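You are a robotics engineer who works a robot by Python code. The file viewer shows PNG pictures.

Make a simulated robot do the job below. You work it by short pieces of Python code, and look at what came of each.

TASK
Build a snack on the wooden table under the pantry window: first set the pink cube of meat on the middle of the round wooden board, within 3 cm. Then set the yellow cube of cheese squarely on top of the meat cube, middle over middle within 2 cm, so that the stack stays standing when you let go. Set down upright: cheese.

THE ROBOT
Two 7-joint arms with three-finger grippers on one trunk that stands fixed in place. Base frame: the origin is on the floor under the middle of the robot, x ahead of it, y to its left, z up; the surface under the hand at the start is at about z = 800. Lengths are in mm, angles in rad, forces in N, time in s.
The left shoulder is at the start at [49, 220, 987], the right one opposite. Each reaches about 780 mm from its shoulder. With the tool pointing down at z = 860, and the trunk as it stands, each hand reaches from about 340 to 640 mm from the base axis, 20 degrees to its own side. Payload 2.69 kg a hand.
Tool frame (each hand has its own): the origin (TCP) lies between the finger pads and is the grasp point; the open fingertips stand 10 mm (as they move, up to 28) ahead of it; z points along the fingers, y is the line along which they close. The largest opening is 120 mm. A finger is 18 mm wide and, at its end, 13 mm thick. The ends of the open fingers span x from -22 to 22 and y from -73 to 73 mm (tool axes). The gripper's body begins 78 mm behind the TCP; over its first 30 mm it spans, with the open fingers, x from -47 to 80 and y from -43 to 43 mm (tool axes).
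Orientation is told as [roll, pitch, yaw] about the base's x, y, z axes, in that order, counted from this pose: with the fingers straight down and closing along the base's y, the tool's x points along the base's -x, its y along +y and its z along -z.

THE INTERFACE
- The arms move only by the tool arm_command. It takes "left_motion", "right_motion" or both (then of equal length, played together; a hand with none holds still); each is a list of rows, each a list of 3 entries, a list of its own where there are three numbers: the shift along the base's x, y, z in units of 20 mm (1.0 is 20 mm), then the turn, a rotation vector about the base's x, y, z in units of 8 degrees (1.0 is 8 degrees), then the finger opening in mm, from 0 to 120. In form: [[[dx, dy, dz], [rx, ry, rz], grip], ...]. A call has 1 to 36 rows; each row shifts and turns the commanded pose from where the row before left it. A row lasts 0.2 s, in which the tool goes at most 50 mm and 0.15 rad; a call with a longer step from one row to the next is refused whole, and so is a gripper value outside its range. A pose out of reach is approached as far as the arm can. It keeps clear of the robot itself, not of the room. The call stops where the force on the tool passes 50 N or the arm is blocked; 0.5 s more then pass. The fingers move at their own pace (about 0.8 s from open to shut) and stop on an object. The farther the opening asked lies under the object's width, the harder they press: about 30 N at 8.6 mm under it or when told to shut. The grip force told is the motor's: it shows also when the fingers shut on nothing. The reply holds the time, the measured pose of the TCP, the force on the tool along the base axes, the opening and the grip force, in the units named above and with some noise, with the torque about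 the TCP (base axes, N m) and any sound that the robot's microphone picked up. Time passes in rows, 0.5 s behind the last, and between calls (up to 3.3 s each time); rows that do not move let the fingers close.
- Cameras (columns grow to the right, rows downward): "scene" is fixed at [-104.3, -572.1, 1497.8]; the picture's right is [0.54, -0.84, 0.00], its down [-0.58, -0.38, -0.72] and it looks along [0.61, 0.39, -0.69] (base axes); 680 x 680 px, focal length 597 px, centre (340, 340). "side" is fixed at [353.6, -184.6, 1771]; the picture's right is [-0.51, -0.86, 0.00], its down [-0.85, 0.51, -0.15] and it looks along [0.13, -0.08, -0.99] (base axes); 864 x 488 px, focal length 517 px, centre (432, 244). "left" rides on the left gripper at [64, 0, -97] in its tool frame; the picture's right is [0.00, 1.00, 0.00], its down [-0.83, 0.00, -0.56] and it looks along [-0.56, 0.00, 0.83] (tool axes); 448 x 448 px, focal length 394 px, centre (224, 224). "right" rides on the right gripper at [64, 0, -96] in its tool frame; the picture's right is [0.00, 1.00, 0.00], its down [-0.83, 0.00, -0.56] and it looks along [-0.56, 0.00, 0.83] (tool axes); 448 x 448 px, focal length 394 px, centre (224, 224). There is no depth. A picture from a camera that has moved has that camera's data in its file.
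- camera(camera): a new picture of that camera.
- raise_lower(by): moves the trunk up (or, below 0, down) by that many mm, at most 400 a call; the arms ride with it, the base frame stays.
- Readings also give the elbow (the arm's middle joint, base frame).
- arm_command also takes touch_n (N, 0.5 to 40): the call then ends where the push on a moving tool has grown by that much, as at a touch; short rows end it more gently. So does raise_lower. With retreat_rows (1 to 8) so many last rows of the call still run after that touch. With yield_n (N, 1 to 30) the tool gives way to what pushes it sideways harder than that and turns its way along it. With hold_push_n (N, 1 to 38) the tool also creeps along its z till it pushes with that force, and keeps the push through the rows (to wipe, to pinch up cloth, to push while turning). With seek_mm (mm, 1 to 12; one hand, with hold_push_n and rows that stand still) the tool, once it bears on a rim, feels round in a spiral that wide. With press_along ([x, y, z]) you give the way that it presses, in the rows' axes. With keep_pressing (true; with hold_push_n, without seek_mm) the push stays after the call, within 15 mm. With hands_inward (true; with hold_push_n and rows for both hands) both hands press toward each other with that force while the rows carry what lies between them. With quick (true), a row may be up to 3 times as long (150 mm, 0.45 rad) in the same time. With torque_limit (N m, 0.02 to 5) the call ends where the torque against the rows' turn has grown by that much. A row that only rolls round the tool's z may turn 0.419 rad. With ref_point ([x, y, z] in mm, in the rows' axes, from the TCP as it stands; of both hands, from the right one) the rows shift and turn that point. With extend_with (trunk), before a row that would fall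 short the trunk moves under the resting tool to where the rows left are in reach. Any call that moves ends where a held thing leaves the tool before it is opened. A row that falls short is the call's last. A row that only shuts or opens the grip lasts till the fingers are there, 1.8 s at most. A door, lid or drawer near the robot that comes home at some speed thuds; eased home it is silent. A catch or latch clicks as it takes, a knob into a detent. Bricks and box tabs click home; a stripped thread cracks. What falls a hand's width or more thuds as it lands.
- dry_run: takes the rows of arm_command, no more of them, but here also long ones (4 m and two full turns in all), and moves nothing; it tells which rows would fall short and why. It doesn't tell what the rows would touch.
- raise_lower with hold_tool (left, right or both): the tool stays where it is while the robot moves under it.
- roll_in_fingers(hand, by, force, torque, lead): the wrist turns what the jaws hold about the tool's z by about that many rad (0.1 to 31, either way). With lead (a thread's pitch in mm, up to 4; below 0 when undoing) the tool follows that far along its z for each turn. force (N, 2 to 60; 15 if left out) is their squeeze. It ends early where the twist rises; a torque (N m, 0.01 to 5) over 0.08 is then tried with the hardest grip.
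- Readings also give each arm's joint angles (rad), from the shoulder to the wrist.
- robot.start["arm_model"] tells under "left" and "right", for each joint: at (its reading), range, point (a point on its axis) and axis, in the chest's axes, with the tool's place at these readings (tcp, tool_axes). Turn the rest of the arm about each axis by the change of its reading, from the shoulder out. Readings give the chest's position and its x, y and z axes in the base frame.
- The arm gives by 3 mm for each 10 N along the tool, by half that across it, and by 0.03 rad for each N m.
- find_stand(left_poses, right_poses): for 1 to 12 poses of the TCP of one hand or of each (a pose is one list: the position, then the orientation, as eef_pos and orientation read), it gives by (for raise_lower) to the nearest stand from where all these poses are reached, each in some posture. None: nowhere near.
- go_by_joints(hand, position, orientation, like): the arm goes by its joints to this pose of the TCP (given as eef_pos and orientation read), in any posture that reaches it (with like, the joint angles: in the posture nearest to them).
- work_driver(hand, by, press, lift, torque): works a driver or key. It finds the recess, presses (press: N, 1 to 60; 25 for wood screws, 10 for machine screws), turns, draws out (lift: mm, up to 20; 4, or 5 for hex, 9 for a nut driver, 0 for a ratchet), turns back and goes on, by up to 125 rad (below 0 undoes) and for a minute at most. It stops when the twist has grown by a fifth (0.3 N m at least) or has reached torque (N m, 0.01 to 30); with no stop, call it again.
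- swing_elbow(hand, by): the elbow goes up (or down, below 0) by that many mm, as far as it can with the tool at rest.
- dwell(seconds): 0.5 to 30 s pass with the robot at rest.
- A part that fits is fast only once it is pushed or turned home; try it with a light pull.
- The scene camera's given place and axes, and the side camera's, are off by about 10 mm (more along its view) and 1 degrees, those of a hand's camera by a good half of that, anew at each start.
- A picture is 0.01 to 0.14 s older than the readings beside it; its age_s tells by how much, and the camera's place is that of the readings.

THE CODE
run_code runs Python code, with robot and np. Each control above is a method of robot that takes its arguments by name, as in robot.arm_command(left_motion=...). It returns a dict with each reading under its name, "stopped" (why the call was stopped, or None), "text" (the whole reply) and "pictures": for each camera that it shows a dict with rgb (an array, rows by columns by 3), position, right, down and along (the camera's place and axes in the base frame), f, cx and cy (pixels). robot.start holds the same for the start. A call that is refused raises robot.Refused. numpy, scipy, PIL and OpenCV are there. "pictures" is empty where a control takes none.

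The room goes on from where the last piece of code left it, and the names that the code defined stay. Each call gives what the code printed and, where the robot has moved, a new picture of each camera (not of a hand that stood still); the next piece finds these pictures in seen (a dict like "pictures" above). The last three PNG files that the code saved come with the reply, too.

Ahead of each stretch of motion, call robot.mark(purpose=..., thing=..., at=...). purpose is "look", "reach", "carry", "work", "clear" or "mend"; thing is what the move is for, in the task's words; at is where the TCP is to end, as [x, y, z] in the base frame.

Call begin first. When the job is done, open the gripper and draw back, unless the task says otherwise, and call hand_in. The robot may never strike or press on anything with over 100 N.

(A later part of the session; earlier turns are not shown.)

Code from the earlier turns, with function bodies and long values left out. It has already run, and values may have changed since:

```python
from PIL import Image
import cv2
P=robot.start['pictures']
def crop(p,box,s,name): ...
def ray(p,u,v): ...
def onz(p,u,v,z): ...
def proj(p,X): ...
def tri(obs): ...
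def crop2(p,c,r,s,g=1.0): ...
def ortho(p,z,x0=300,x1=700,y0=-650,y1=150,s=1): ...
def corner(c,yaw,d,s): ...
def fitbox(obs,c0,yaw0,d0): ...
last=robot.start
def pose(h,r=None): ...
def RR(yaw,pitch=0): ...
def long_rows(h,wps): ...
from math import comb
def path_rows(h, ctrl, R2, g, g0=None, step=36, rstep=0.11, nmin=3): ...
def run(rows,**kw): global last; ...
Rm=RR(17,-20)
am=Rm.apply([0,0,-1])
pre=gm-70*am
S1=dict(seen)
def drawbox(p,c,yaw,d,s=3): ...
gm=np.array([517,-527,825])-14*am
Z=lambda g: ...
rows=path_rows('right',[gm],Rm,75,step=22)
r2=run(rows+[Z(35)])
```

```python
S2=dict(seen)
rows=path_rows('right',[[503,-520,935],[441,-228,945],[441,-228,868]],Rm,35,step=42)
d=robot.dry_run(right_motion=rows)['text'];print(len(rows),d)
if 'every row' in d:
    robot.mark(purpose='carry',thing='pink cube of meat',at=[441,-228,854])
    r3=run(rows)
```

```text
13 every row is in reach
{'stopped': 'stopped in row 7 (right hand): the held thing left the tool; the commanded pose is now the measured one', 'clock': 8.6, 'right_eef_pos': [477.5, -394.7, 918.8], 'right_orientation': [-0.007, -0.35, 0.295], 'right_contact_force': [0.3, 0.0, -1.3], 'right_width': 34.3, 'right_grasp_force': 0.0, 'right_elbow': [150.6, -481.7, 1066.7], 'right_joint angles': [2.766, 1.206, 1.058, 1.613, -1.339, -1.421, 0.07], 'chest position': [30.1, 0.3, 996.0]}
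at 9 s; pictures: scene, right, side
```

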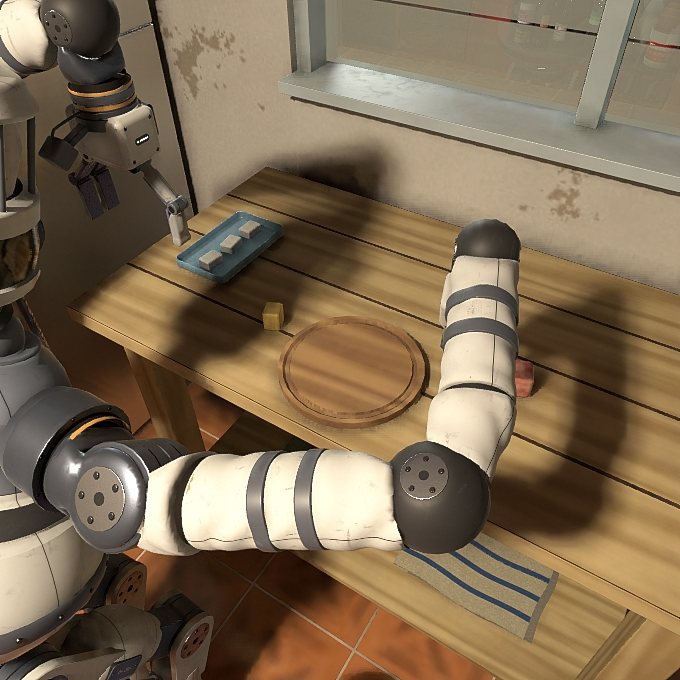

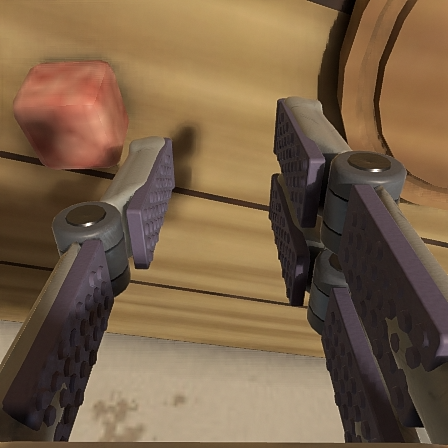

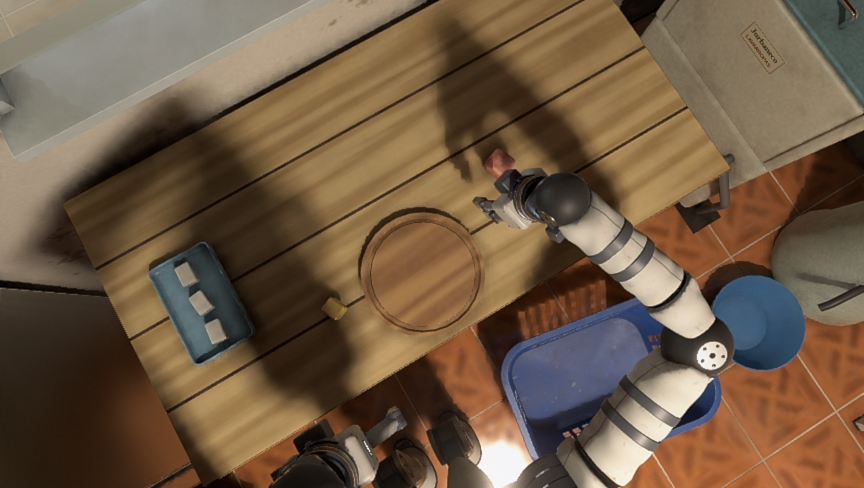

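```python
print(r2['text']);print(r3['text'])
S3=dict(seen)
S4={k:robot.camera(camera=k)['pictures'][k] for k in ['right','side','scene']}
Image.fromarray(np.hstack([crop2(S3['right'],(80,115),75,5),crop2(S4['right'],(80,115),75,5)])).save('a.png')
Image.fromarray(np.hstack([crop2(S3['side'],(499,163),30,10),crop2(S4['side'],(499,163),30,10)])).save('b.png')
Image.fromarray(drawbox(S2['right'],[516,-527,800],np.radians(17.4),[42,42,41],2)).save('c.png')
```

```text
clock: 4.7
left_eef_pos: [280.3, -27.8, 1106.6]
left_orientation: [-0.001, -0.002, 0.0]
left_contact_force: [0.3, 0.1, -0.7]
left_wrist_torque: [0.01, -0.02, 0.01]
left_width: 120.1
left_grasp_force: 0.0
left_joint angles: [2.958, 0.079, 1.599, 1.297, -0.648, -1.871, 1.384]
left_elbow: [219.7, 216.6, 1223.4]
right_eef_pos: [514.6, -525.7, 835.8]
right_orientation: [-0.001, -0.349, 0.297]
right_contact_force: [-0.4, 0.9, 1.1]
right_wrist_torque: [-0.06, 0.0, 0.04]
right_width: 42.4
right_grasp_force: 21.0
right_joint angles: [2.473, 0.286, -1.021, 1.031, 1.166, -1.244, -1.478]
right_elbow: [299.8, -325.6, 1101.3]
right joints allow a turn about the tool's z of: [4.538, -1.571]
trunk travel left (down, up): [-357.0, 81.0]
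chest position: [31.2, -0.0, 996.2]
chest axes: [[0.9078, 0.0, -0.4193], [0.0, 1.0, -0.0001], [0.4193, 0.0001, 0.9078]]
clock: 8.6
left_eef_pos: [280.4, -28.1, 1106.5]
left_orientation: [0.001, 0.0, 0.0]
left_contact_force: [0.8, 0.0, -0.4]
left_wrist_torque: [-0.02, 0.02, -0.02]
left_width: 120.1
left_grasp_force: 0.0
left_joint angles: [2.958, 0.079, 1.599, 1.299, -0.648, -1.869, 1.384]
left_elbow: [217.8, 213.6, 1224.8]
right_eef_pos: [477.5, -394.7, 918.8]
right_orientation: [-0.007, -0.35, 0.295]
right_contact_force: [0.3, 0.0, -1.3]
right_wrist_torque: [-0.02, 0.01, -0.02]
right_width: 34.3
right_grasp_force: 0.0
right_joint angles: [2.766, 1.206, 1.058, 1.613, -1.339, -1.421, 0.07]
right_elbow: [150.6, -481.7, 1066.7]
right joints allow a turn about the tool's z of: [2.967, -2.967]
trunk travel left (down, up): [-357.0, 81.0]
chest position: [30.1, 0.3, 996.0]
chest axes: [[0.908, 0.0001, -0.419], [0.0, 1.0, 0.0001], [0.419, -0.0001, 0.908]]
stopped in row 7 (right hand): the held thing left the tool; the commanded pose is now the measured one
at 9 s; pictures: a.png, b.png, c.png
```

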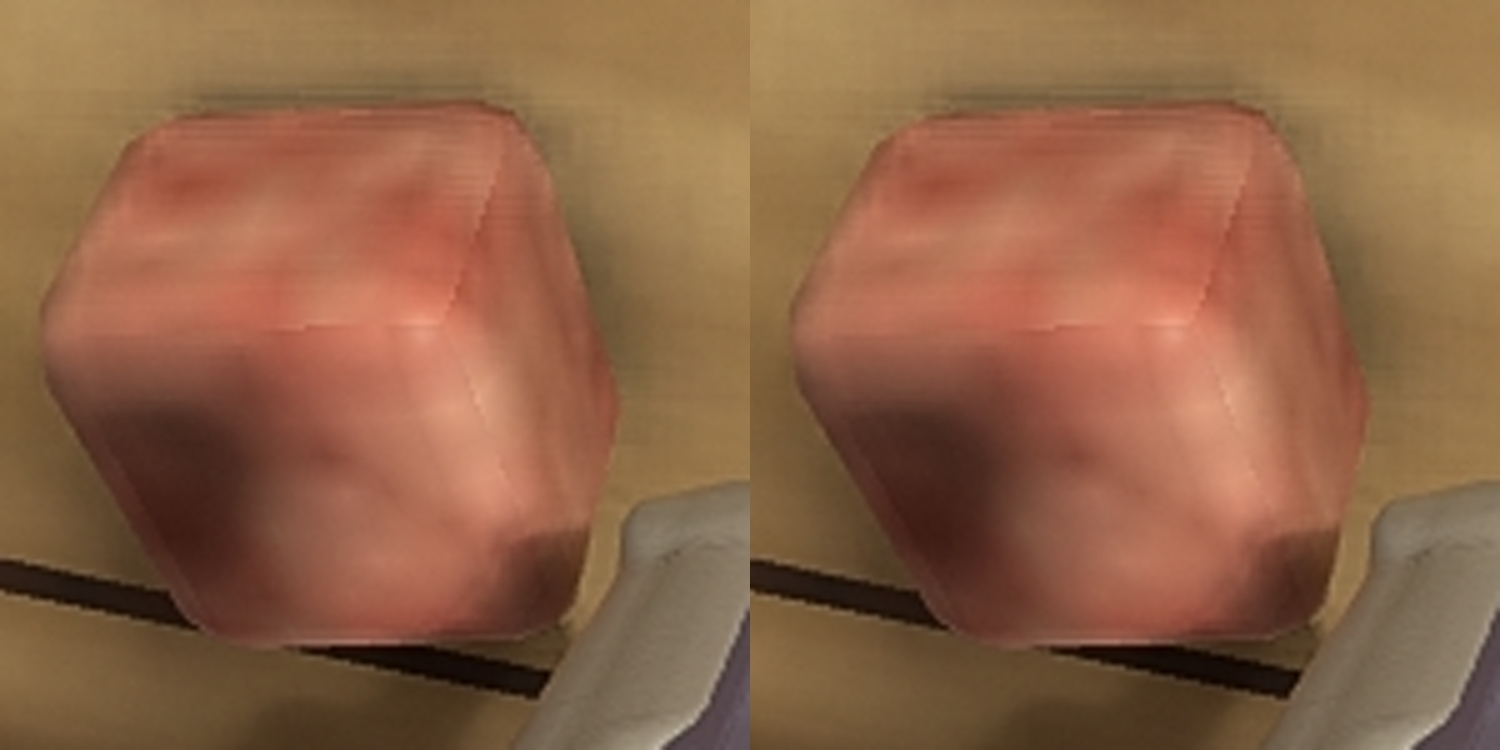

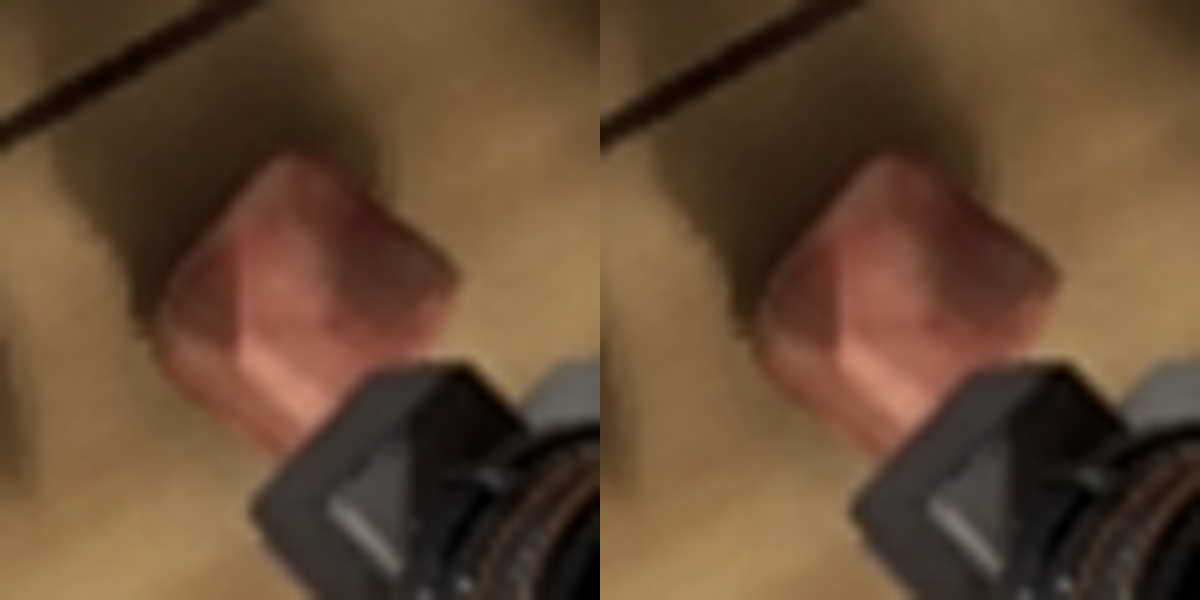

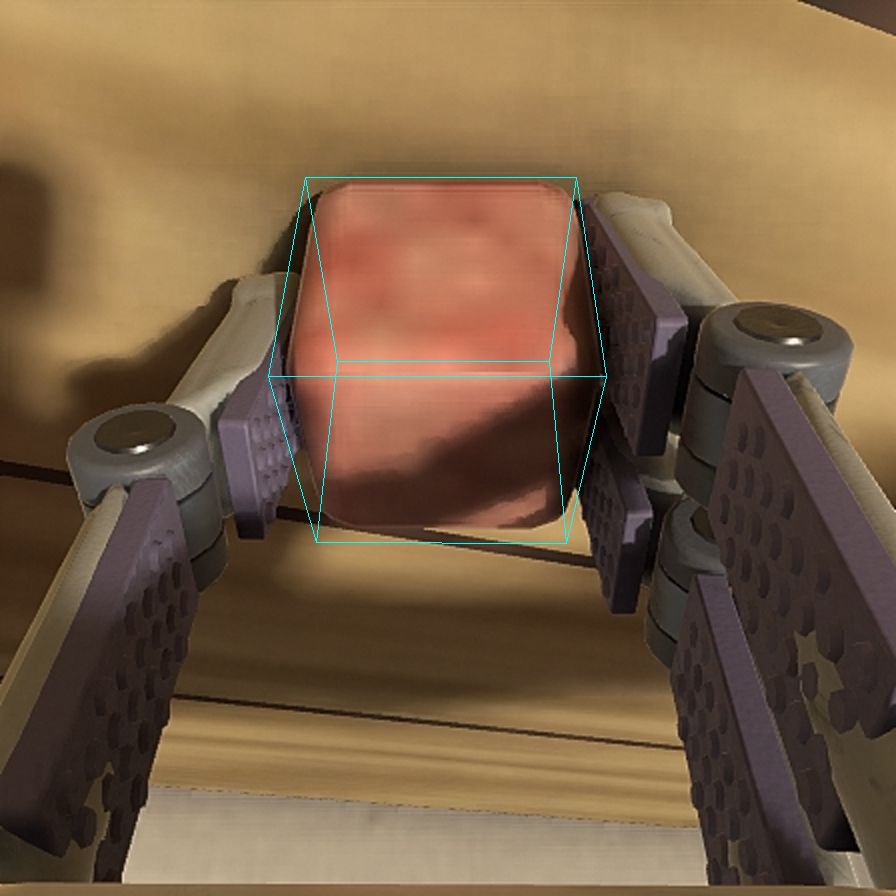

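```python
m=fitbox({'right':(S4['right'],(5,40),5,{(-1,1,1):(440,322),(-1,-1,1):(25,335),(1,-1,1):(205,655),(1,1,1):(565,635),(-1,-1,0):(148,118),(-1,1,0):(520,97),(1,1,0):(622,395)})},[545,-455],.3,[42,42,42])
Image.fromarray(drawbox(S4['right'],[m[4],m[5],800],m[0],[42,42,41],4)[100:800,:800]).save('a.png')
print(onz(S4['side'],499.7,163.5,820),onz(P['side'],537.5,157.3,820))
Rm=RR(np.degrees(m[0]),-20); am=Rm.apply([0,0,-1])
gm=np.array([m[4]+2,m[5],823])-14*am
print(gm)
print(robot.dry_run(right_motion=long_rows('right',[(gm-70*am,Rm,80),(gm,Rm,80),(gm+[0,0,50],Rm,25),([441,-228,880],Rm,25),([441,-228,852],Rm,25),([441,-228,930],Rm,70),
 ((474,-54,905),RR(26),70),((474,-54,832),RR(26),70),((474,-54,920),RR(26),20),((445,-228,920),RR(17),20),((445,-228,885),RR(17),20),((445,-228,990),RR(17),70)]))['text'])
```

```text
yaw 20.6 dims [40.  39.5 38. ] {'right': array([ 538.6, -456.5])} rms 0.99
[ 546.27748943 -450.84472077  820.        ] [ 519.51216847 -519.28338797  820.        ]
[ 536.12281114 -458.18606461  836.15569669]
every row is in reach
at 9 s; pictures: scene, side, a.png
```

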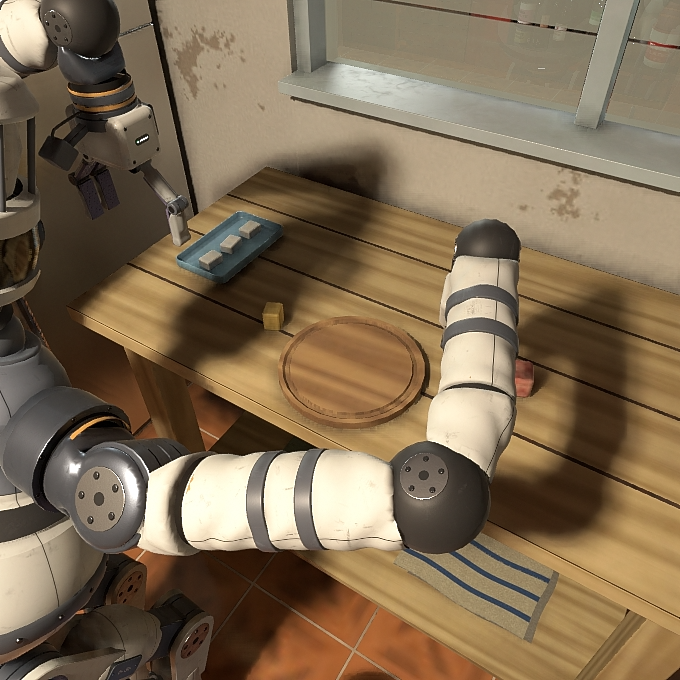

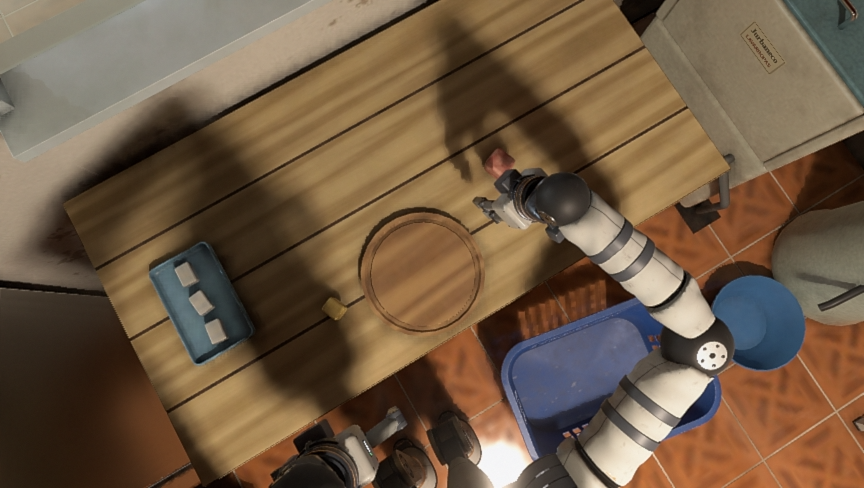

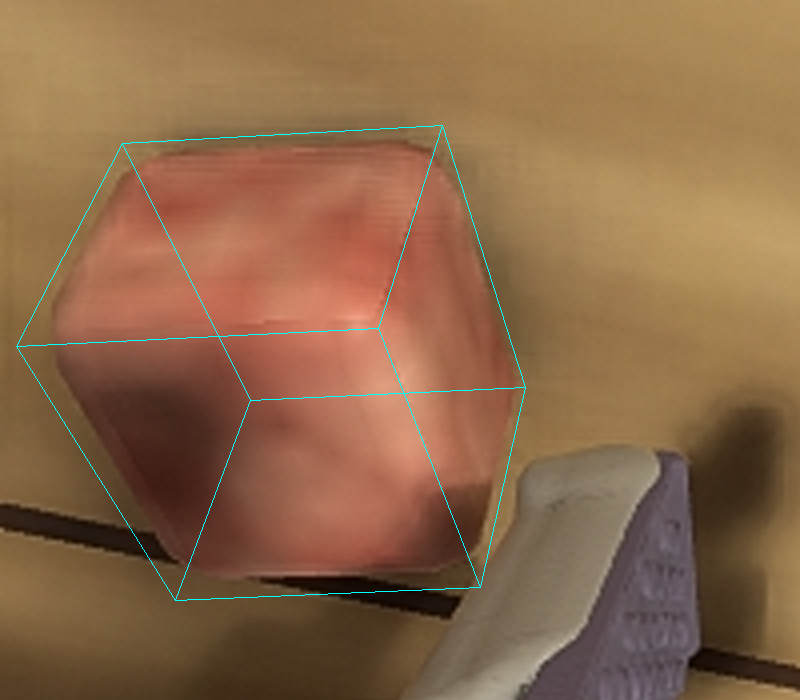

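```python
Rm=RR(20,-20); am=Rm.apply([0,0,-1])
gm=np.array([543,-456,822.5])-14*am
rows=path_rows('right',[gm-90*am,gm-75*am,gm-50*am,gm],Rm,85,step=22)
p,_=pose('right')
print(np.round([Rm.inv().apply(p+20*np.sum([r[0] for r in rows[:i+1]],0)-gm) for i in range(len(rows))]))
robot.mark(purpose='mend',thing='pink cube of meat',at=gm.round(1).tolist())
r4=run(rows)
```

```text
[[-5. 74. 90.]
 [-4. 61. 90.]
 [-3. 45. 89.]
 [-2. 26. 85.]
 [-1.  8. 74.]
 [-0.  1. 55.]
 [-0.  0. 35.]
 [-0.  0. 19.]
 [-0.  0.  6.]
 [ 0.  0.  0.]]
{'stopped': None, 'clock': 11.1, 'right_eef_pos': [538.8, -456.5, 836.3], 'right_orientation': [0.0, -0.349, 0.351], 'right_contact_force': [0.0, -0.1, 0.0], 'right_width': 84.6, 'right_grasp_force': 0.2, 'right_elbow': [198.0, -468.4, 1039.4], 'right_joint angles': [2.442, 1.084, 1.07, 1.176, -1.232, -1.218, -0.335], 'chest position': [30.0, 0.4, 996.1]}
at 11 s; pictures: scene, right, side
```

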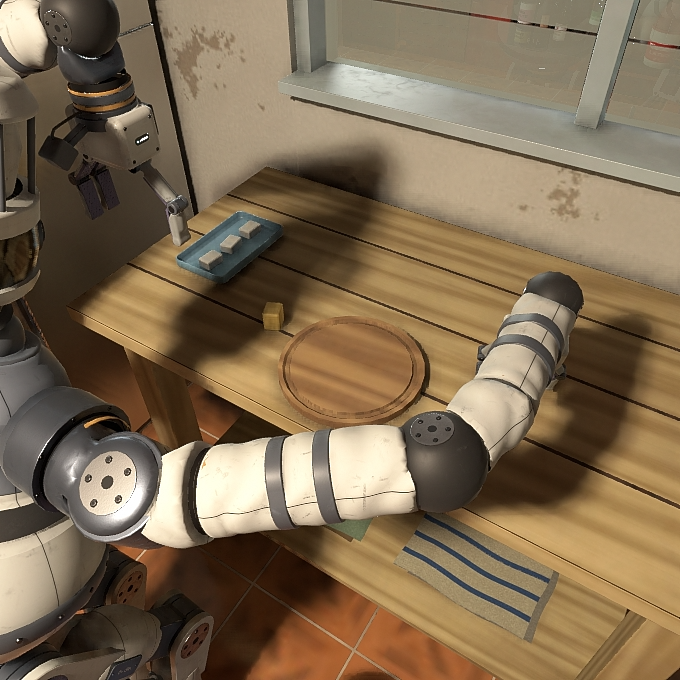

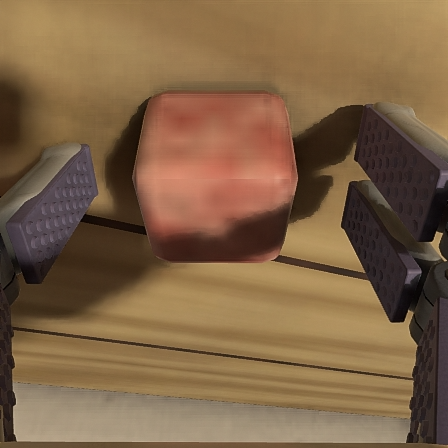

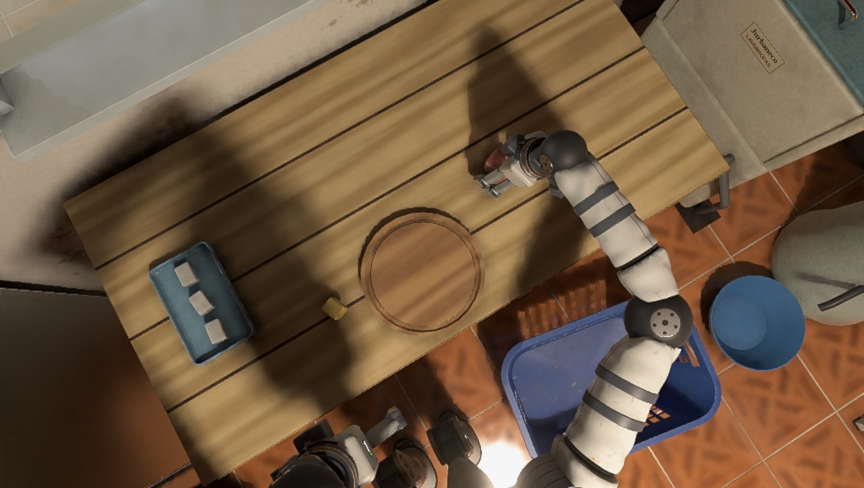

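```python
sh=Rm.apply([0,-2,0])
robot.mark(purpose='mend',thing='pink cube of meat',at=(gm+sh).round(1).tolist())
r5=run([[(sh/20).tolist(),[0,0,0],25.0],Z(25)])
```

```text
{'stopped': None, 'clock': 12.2, 'right_eef_pos': [539.1, -459.5, 835.0], 'right_orientation': [0.0, -0.349, 0.351], 'right_contact_force': [-0.8, 0.5, 1.1], 'right_width': 42.1, 'right_grasp_force': 29.6, 'right_elbow': [199.3, -464.2, 1044.1], 'right_joint angles': [2.435, 1.079, 1.072, 1.159, -1.225, -1.218, -0.347], 'chest position': [30.0, 0.5, 996.2]}
at 12 s; pictures: scene, right, side
```

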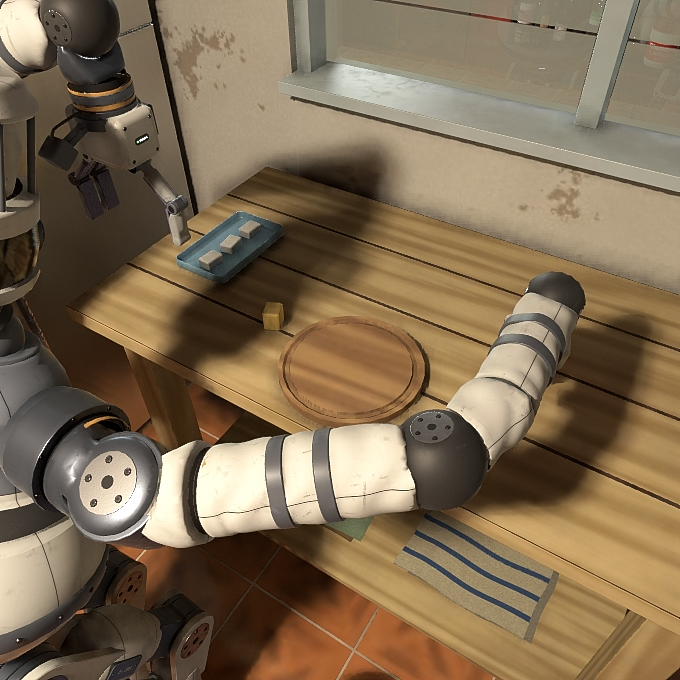

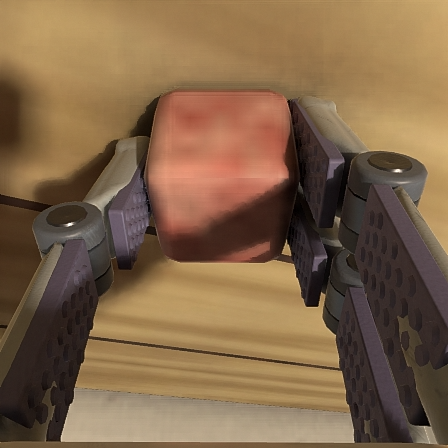

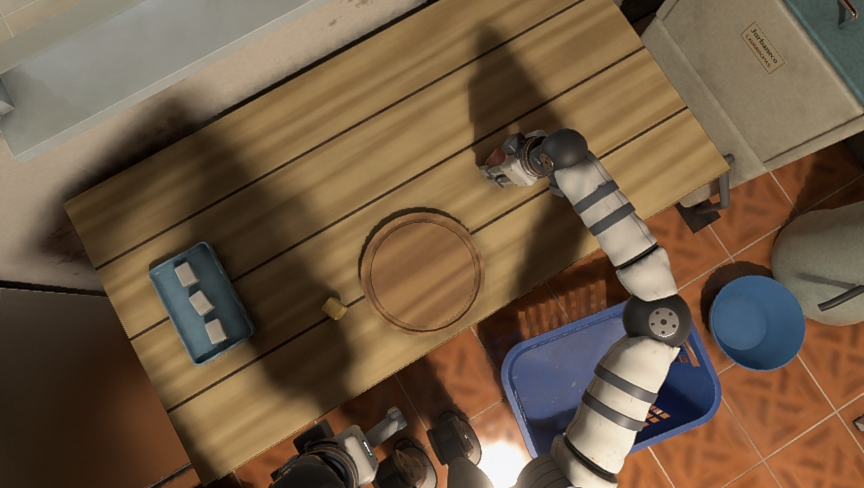

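```python
S5=dict(seen)
rows=path_rows('right',[[537,-458,895],[500,-370,890],[441,-229,900],[441,-229,866]],Rm,25,step=27)
p,_=pose('right')
print(np.round([p+20*np.sum([r[0] for r in rows[:i+1]],0) for i in range(len(rows))]).tolist())
d=robot.dry_run(right_motion=rows)['text'];print(len(rows),d)
if 'every row' in d:
    robot.mark(purpose='carry',thing='pink cube of meat',at=[441,-229,853])
    r6=run(rows)
```

```text
[[539.0, -459.0, 842.0], [537.0, -455.0, 853.0], [533.0, -446.0, 865.0], [526.0, -430.0, 874.0], [517.0, -410.0, 881.0], [508.0, -388.0, 885.0], [498.0, -364.0, 888.0], [487.0, -340.0, 889.0], [477.0, -316.0, 890.0], [468.0, -293.0, 889.0], [459.0, -272.0, 887.0], [452.0, -254.0, 884.0], [446.0, -240.0, 879.0], [442.0, -231.0, 872.0], [441.0, -229.0, 866.0]]
15 every row is in reach
{'stopped': None, 'clock': 15.7, 'right_eef_pos': [441.1, -229.7, 866.7], 'right_orientation': [0.002, -0.349, 0.348], 'right_contact_force': [-0.2, -0.9, -1.4], 'right_width': 42.1, 'right_grasp_force': 29.9, 'right_elbow': [190.5, -457.7, 1082.9], 'right_joint angles': [2.67, 1.031, 1.079, 2.066, -1.442, -1.218, 0.634], 'chest position': [30.3, 0.3, 995.7]}
at 16 s; pictures: scene, right, side
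```

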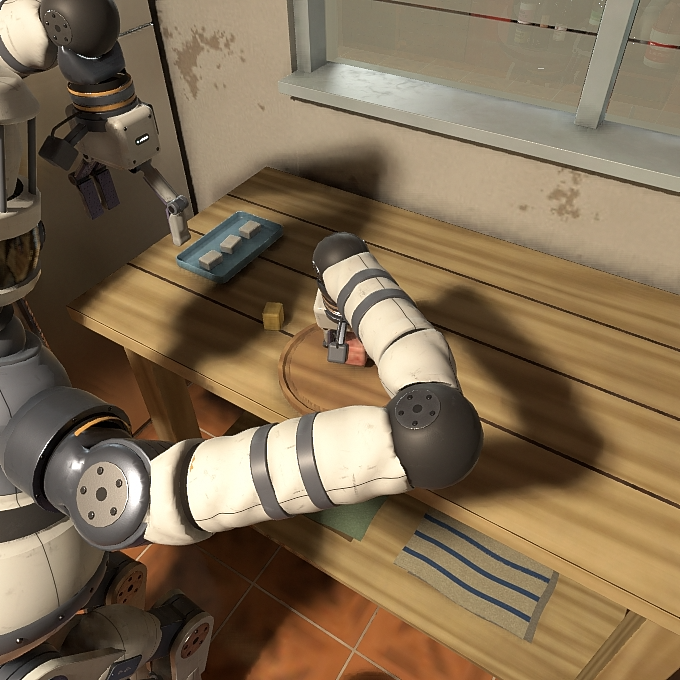

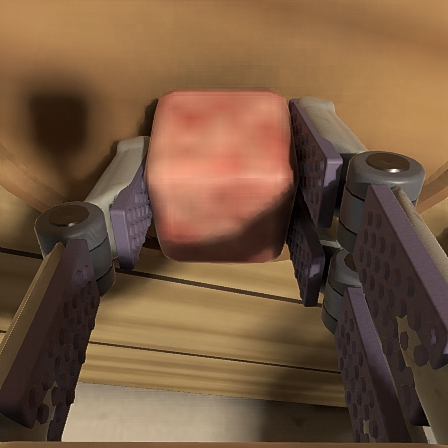

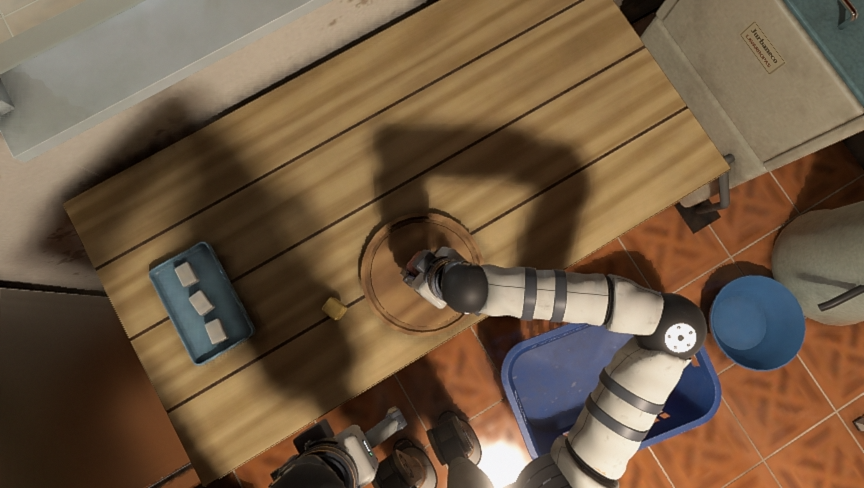

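```python
robot.mark(purpose='carry',thing='pink cube of meat',at=[441,-229,852])
r7=run([[[0,0,-.2],[0,0,0],25.0]]*2+[[[0,0,-.125],[0,0,0],25.0]]*8,touch_n=3.5)
```

```text
{'stopped': "stopped in row 6 (right hand): the force on the tool changed by as much as was asked; the commanded pose now lies on the row's line, as far along as the tool got", 'clock': 17.5, 'right_eef_pos': [440.2, -229.3, 853.7], 'right_orientation': [0.0, -0.349, 0.348], 'right_contact_force': [1.2, -1.0, -0.6], 'right_width': 42.1, 'right_grasp_force': 29.9, 'right_elbow': [192.6, -458.3, 1078.1], 'right_joint angles': [2.655, 1.035, 1.056, 2.087, -1.478, -1.187, 0.654], 'chest position': [30.2, 0.4, 995.7]}
at 17 s; pictures: scene, right, side
```

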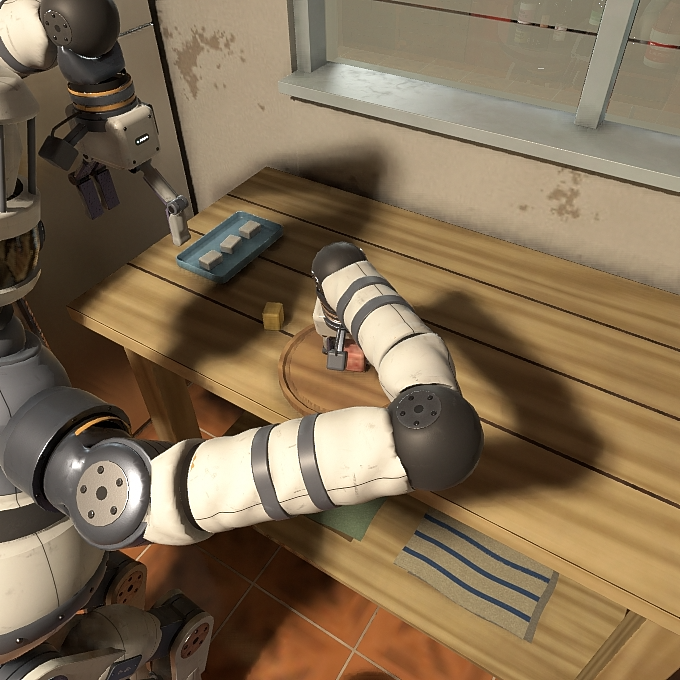

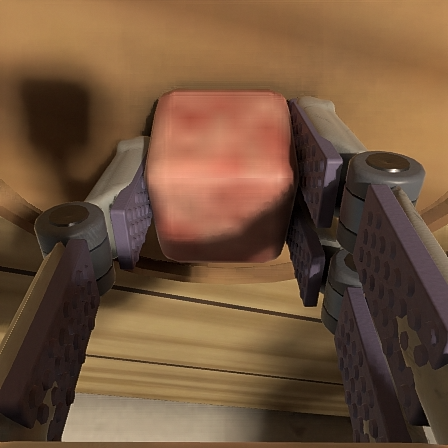

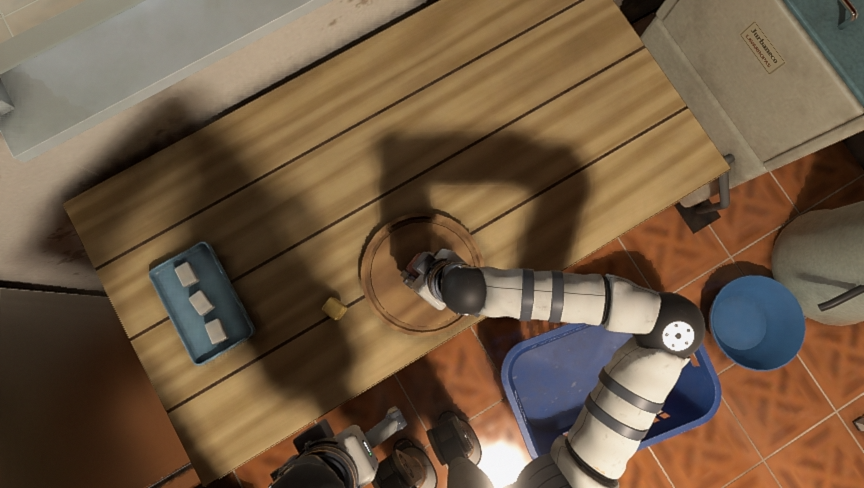

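```python
S7=dict(seen)
q=robot.camera(camera='right');print(q['text'][:600])
Rc=RR(26,0)
cheese=np.array([470,-54,0.])
prec=cheese+[0,0,895]
p,_=pose('right')
rows=path_rows('right',[p+[0,0,70],p+[0,0,100],prec+[0,0,50],prec],Rc,70,step=30)
print(np.round([p+20*np.sum([r[0] for r in rows[:i+1]],0) for i in range(len(rows))]).tolist())
print(robot.dry_run(right_motion=rows)['text'])
Image.fromarray(np.hstack([ortho(pp,818,310,600,-380,-80,2) for pp in [P['right'],S4['right'],S7['right']]])).save('b.png')
```

```text
taken
[[440.0, -229.0, 862.0], [440.0, -229.0, 877.0], [441.0, -226.0, 897.0], [443.0, -213.0, 918.0], [447.0, -189.0, 931.0], [452.0, -161.0, 936.0], [457.0, -133.0, 935.0], [461.0, -106.0, 931.0], [465.0, -83.0, 924.0], [468.0, -65.0, 914.0], [470.0, -56.0, 903.0], [470.0, -54.0, 895.0]]
every row is in reach
at 17 s; pictures: scene, side, b.png
```

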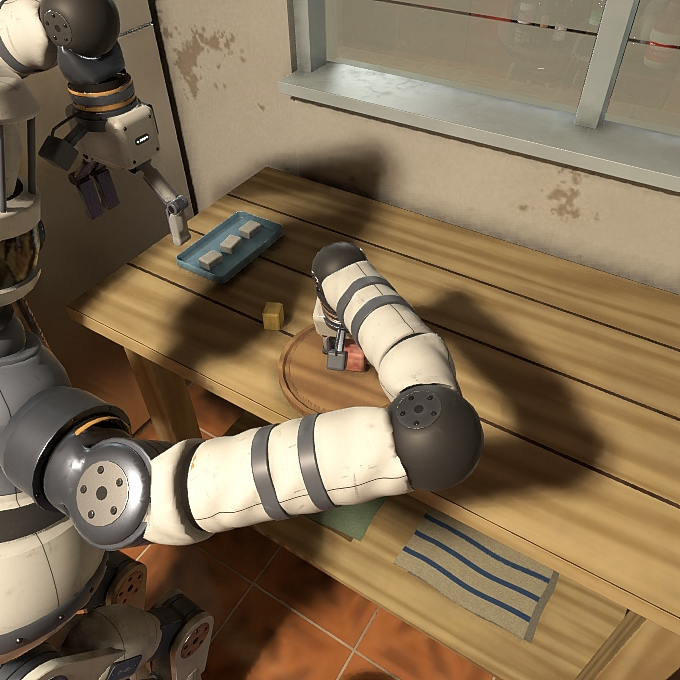

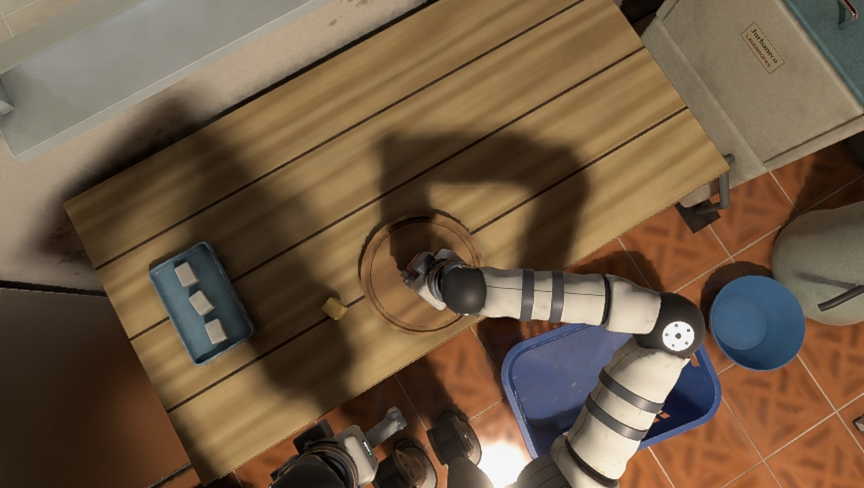

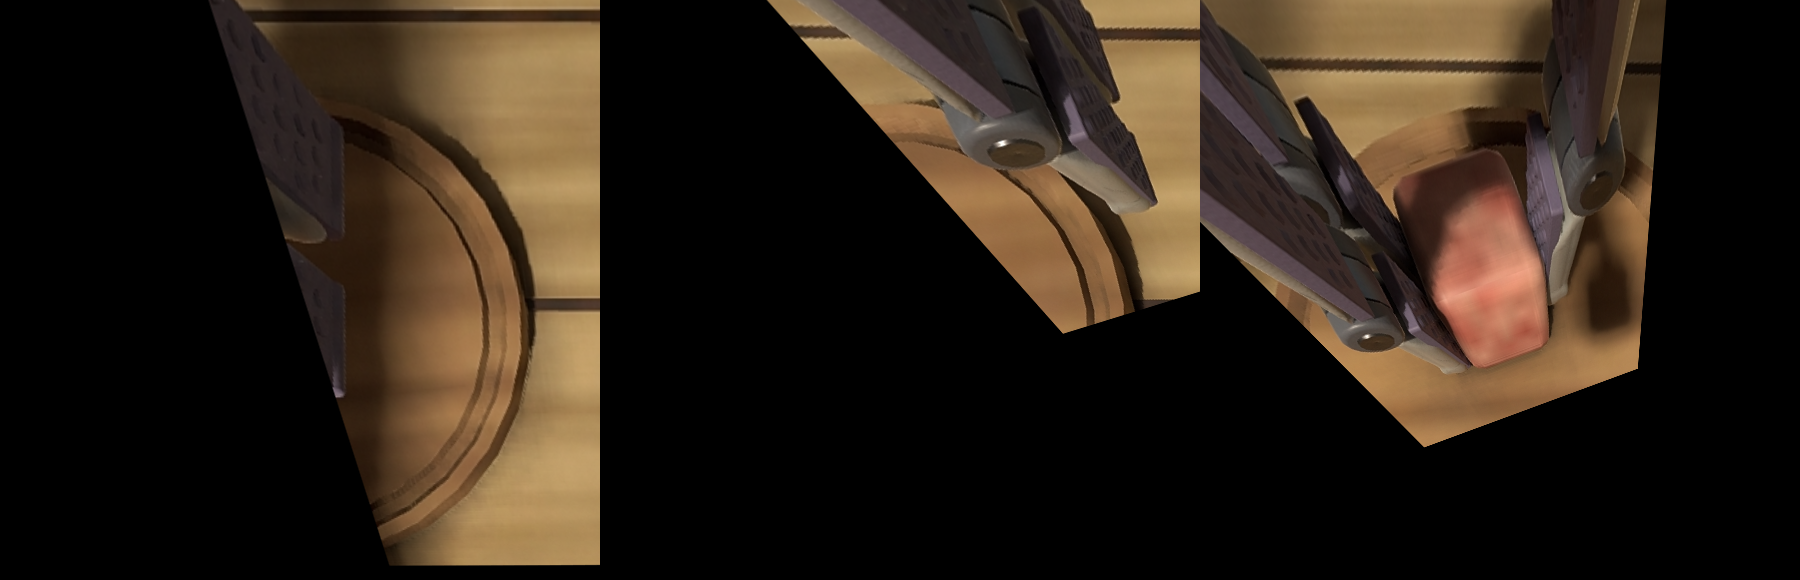

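```python
meat_tcp=np.array(r7['right_eef_pos'])
robot.mark(purpose='clear',thing='pink cube of meat',at=meat_tcp.tolist())
r8=run([Z(72)])
p,_=pose('right')
rows=path_rows('right',[p+[0,0,70],p+[0,0,100],prec+[0,0,50],prec],Rc,72,step=30)
if r8['right_width']>65:
    robot.mark(purpose='reach',thing='yellow cube of cheese',at=[470,-54,833])
    r9=run(rows)
```

```text
{'stopped': None, 'clock': 18.2, 'right_eef_pos': [440.2, -229.3, 853.7], 'right_orientation': [0.001, -0.349, 0.35], 'right_contact_force': [0.3, 0.1, -0.1], 'right_width': 72.4, 'right_grasp_force': 0.1, 'right_elbow': [192.6, -458.3, 1078.1], 'right_joint angles': [2.655, 1.035, 1.056, 2.087, -1.478, -1.187, 0.654], 'chest position': [30.1, 0.4, 995.7]}
{'stopped': None, 'clock': 21.0, 'right_eef_pos': [470.9, -55.0, 893.9], 'right_orientation': [-0.006, -0.004, 0.452], 'right_contact_force': [-0.7, 0.3, -0.2], 'right_width': 72.4, 'right_grasp_force': 0.1, 'right_elbow': [302.9, -270.6, 1118.3], 'right_joint angles': [2.513, 0.257, 1.236, 1.365, -1.056, -1.501, 0.555], 'chest position': [30.2, 0.4, 995.5]}
at 21 s; pictures: scene, right, side
```

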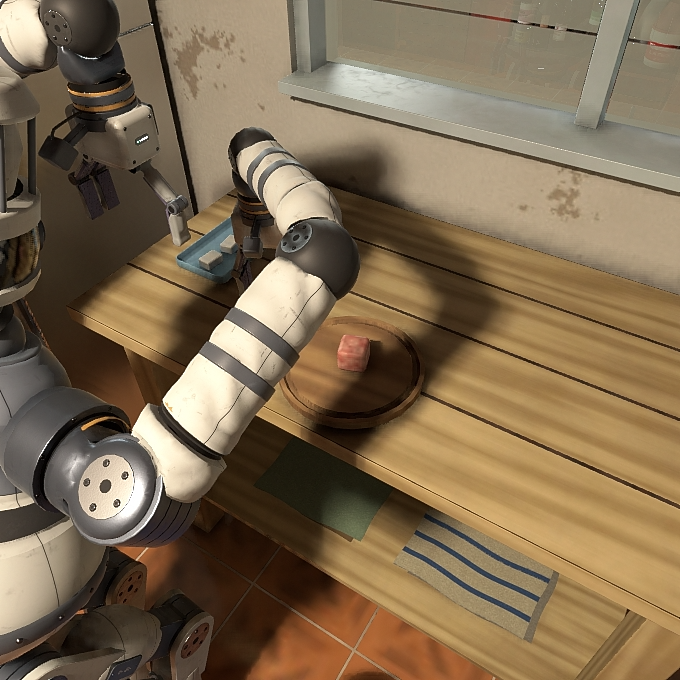

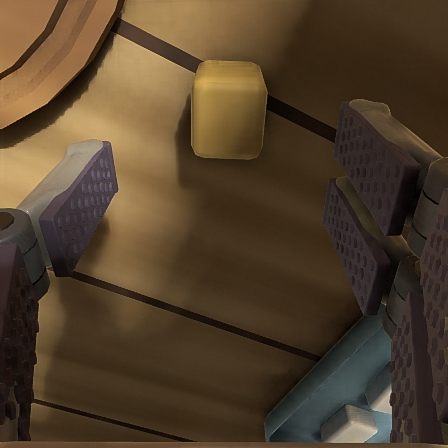

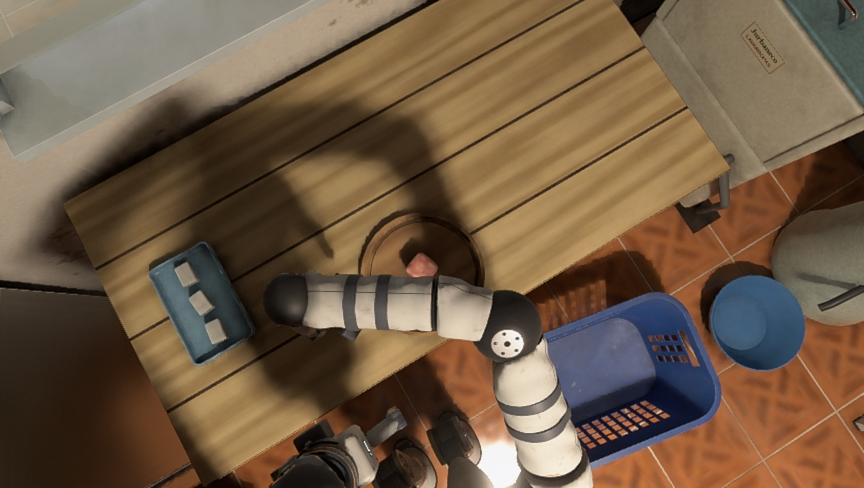

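```python
S9=dict(seen)
im=drawbox(S9['right'],[463,-56,800],np.radians(26),[34,29,36],5)[150:950,700:1600]
Image.fromarray((255*(im/255)**.7).astype(np.uint8)).save('a.png')
# board centre as the scene camera sees it (top at 818)
bc=onz(P['scene'],*proj(P['scene'],[453,-231,815]),818);print(bc)
Image.fromarray(drawbox(S9['scene'],bc,np.radians(20),[42,42,41],7)[2150:3050,1900:3050]).save('b.png')
bs=onz(P['side'],*proj(P['side'],[442.5,-218.5,815]),818)
Image.fromarray(drawbox(S9['side'],bs,np.radians(20),[42,42,41],7)[1400:2300,2450:3450]).save('c.png')
print(onz(S9['right'],150,41,800),onz(S9['right'],300,117,800))
```

```text
[ 450.57186353 -232.51536443  818.        ]
[453.56217165 -99.7515021  800.        ] [453.41257663 -21.40008489 800.        ]
at 21 s; pictures: a.png, b.png, c.png
```

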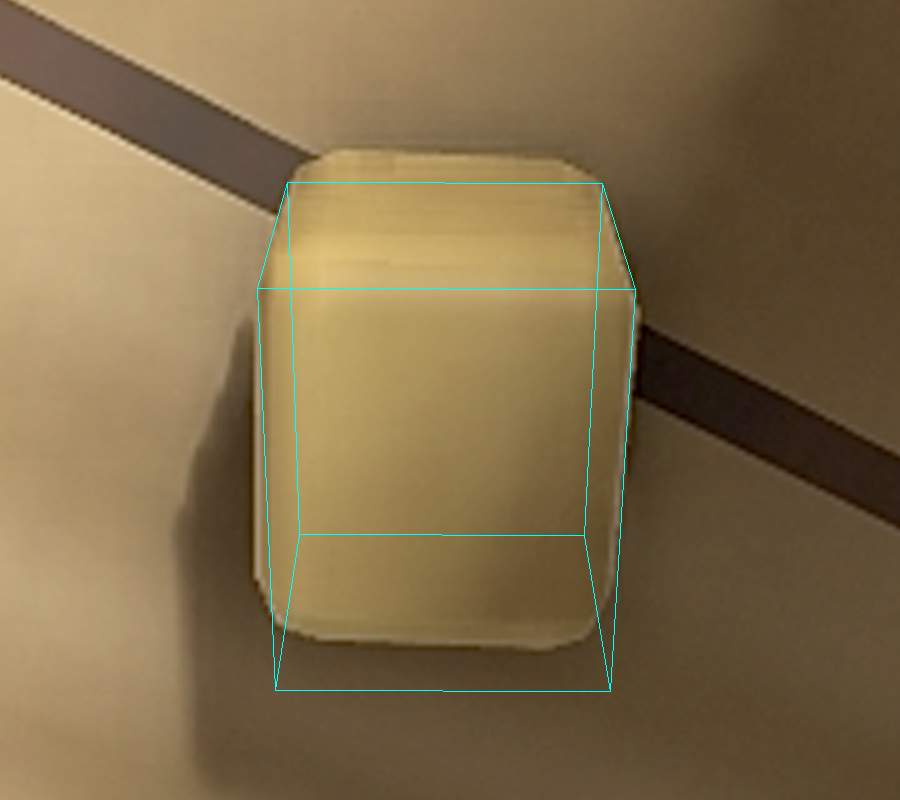

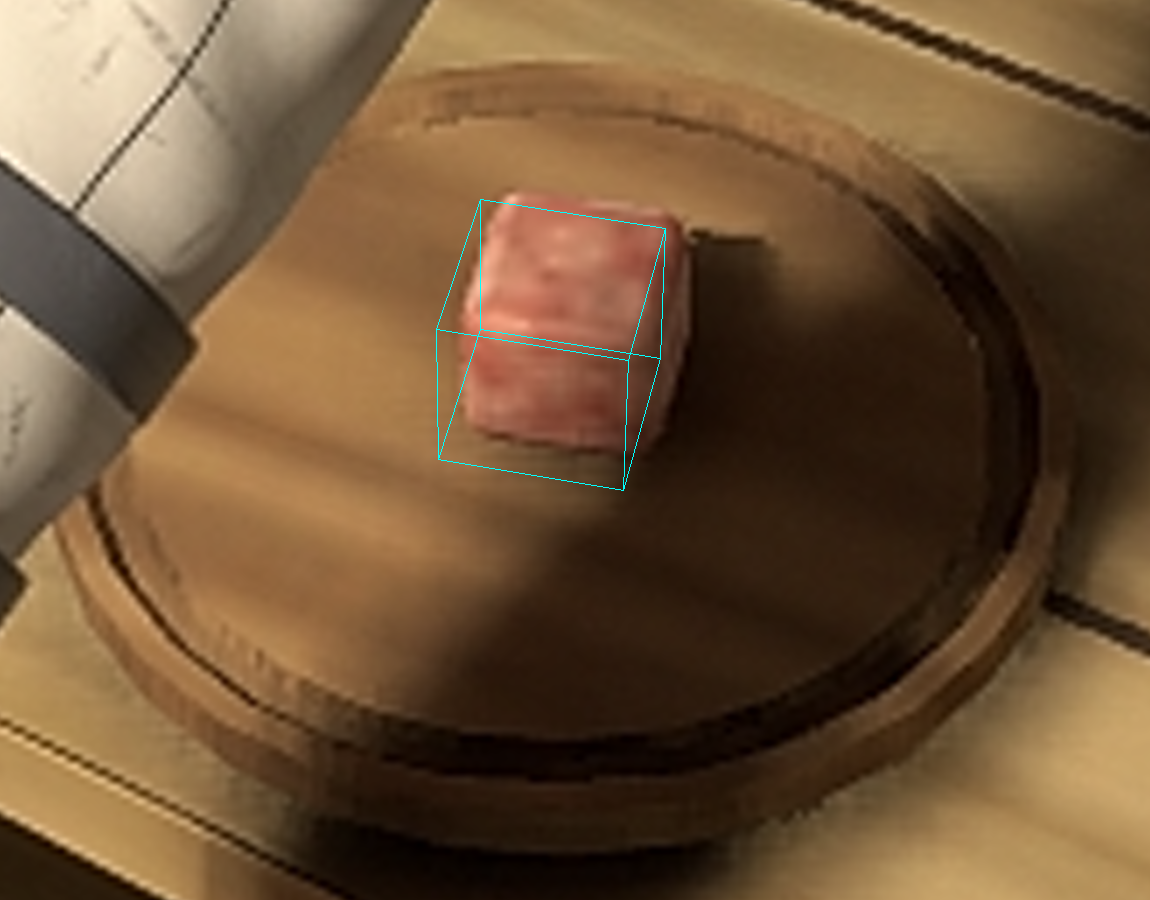

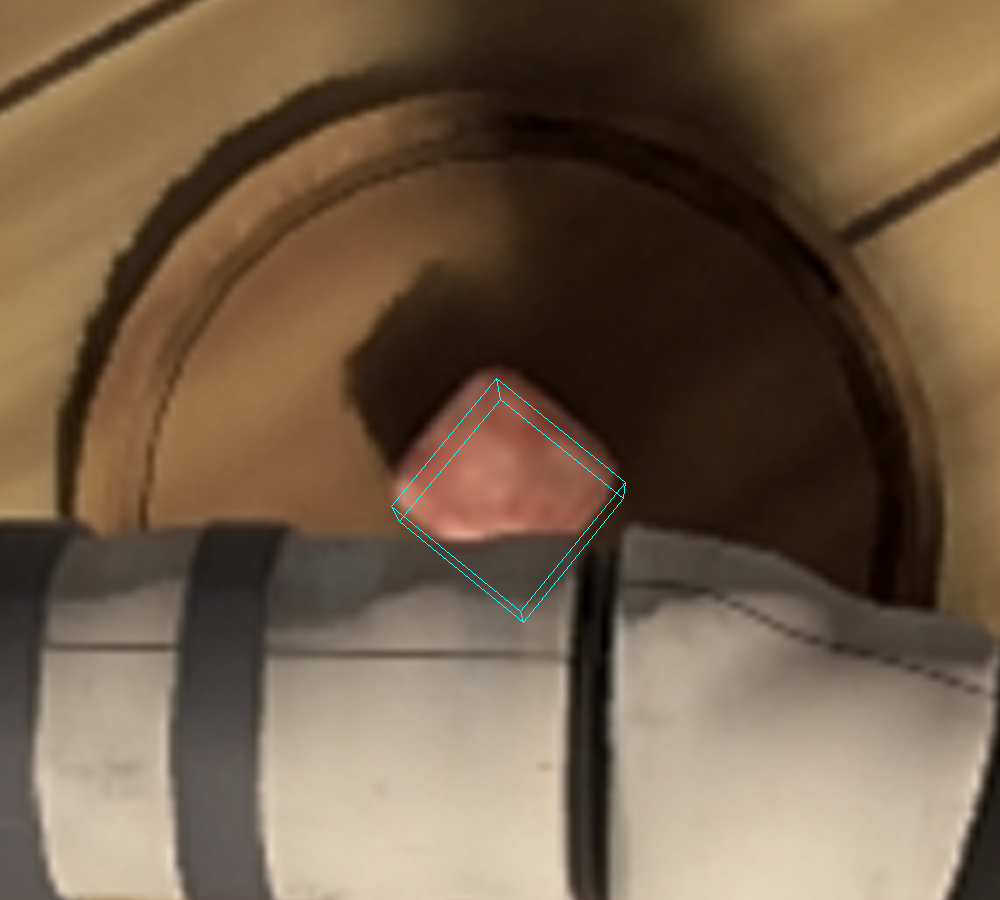

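```python
Rc=RR(24.5)
gc=np.array([468.7,-53.5,833])
rows=path_rows('right',[gc],Rc,60,step=22)
robot.mark(purpose='reach',thing='yellow cube of cheese',at=gc.tolist())
r10=run(rows+[Z(17)])
```

```text
{'stopped': None, 'clock': 23.3, 'right_eef_pos': [469.1, -55.3, 834.1], 'right_orientation': [0.006, 0.008, 0.432], 'right_contact_force': [-0.4, -0.3, -0.7], 'right_width': 29.3, 'right_grasp_force': 29.7, 'right_elbow': [313.9, -272.5, 1098.8], 'right_joint angles': [2.438, 0.265, 1.161, 1.44, -1.1, -1.367, 0.606], 'chest position': [30.2, 0.4, 995.5]}
at 23 s; pictures: scene, right, side
```

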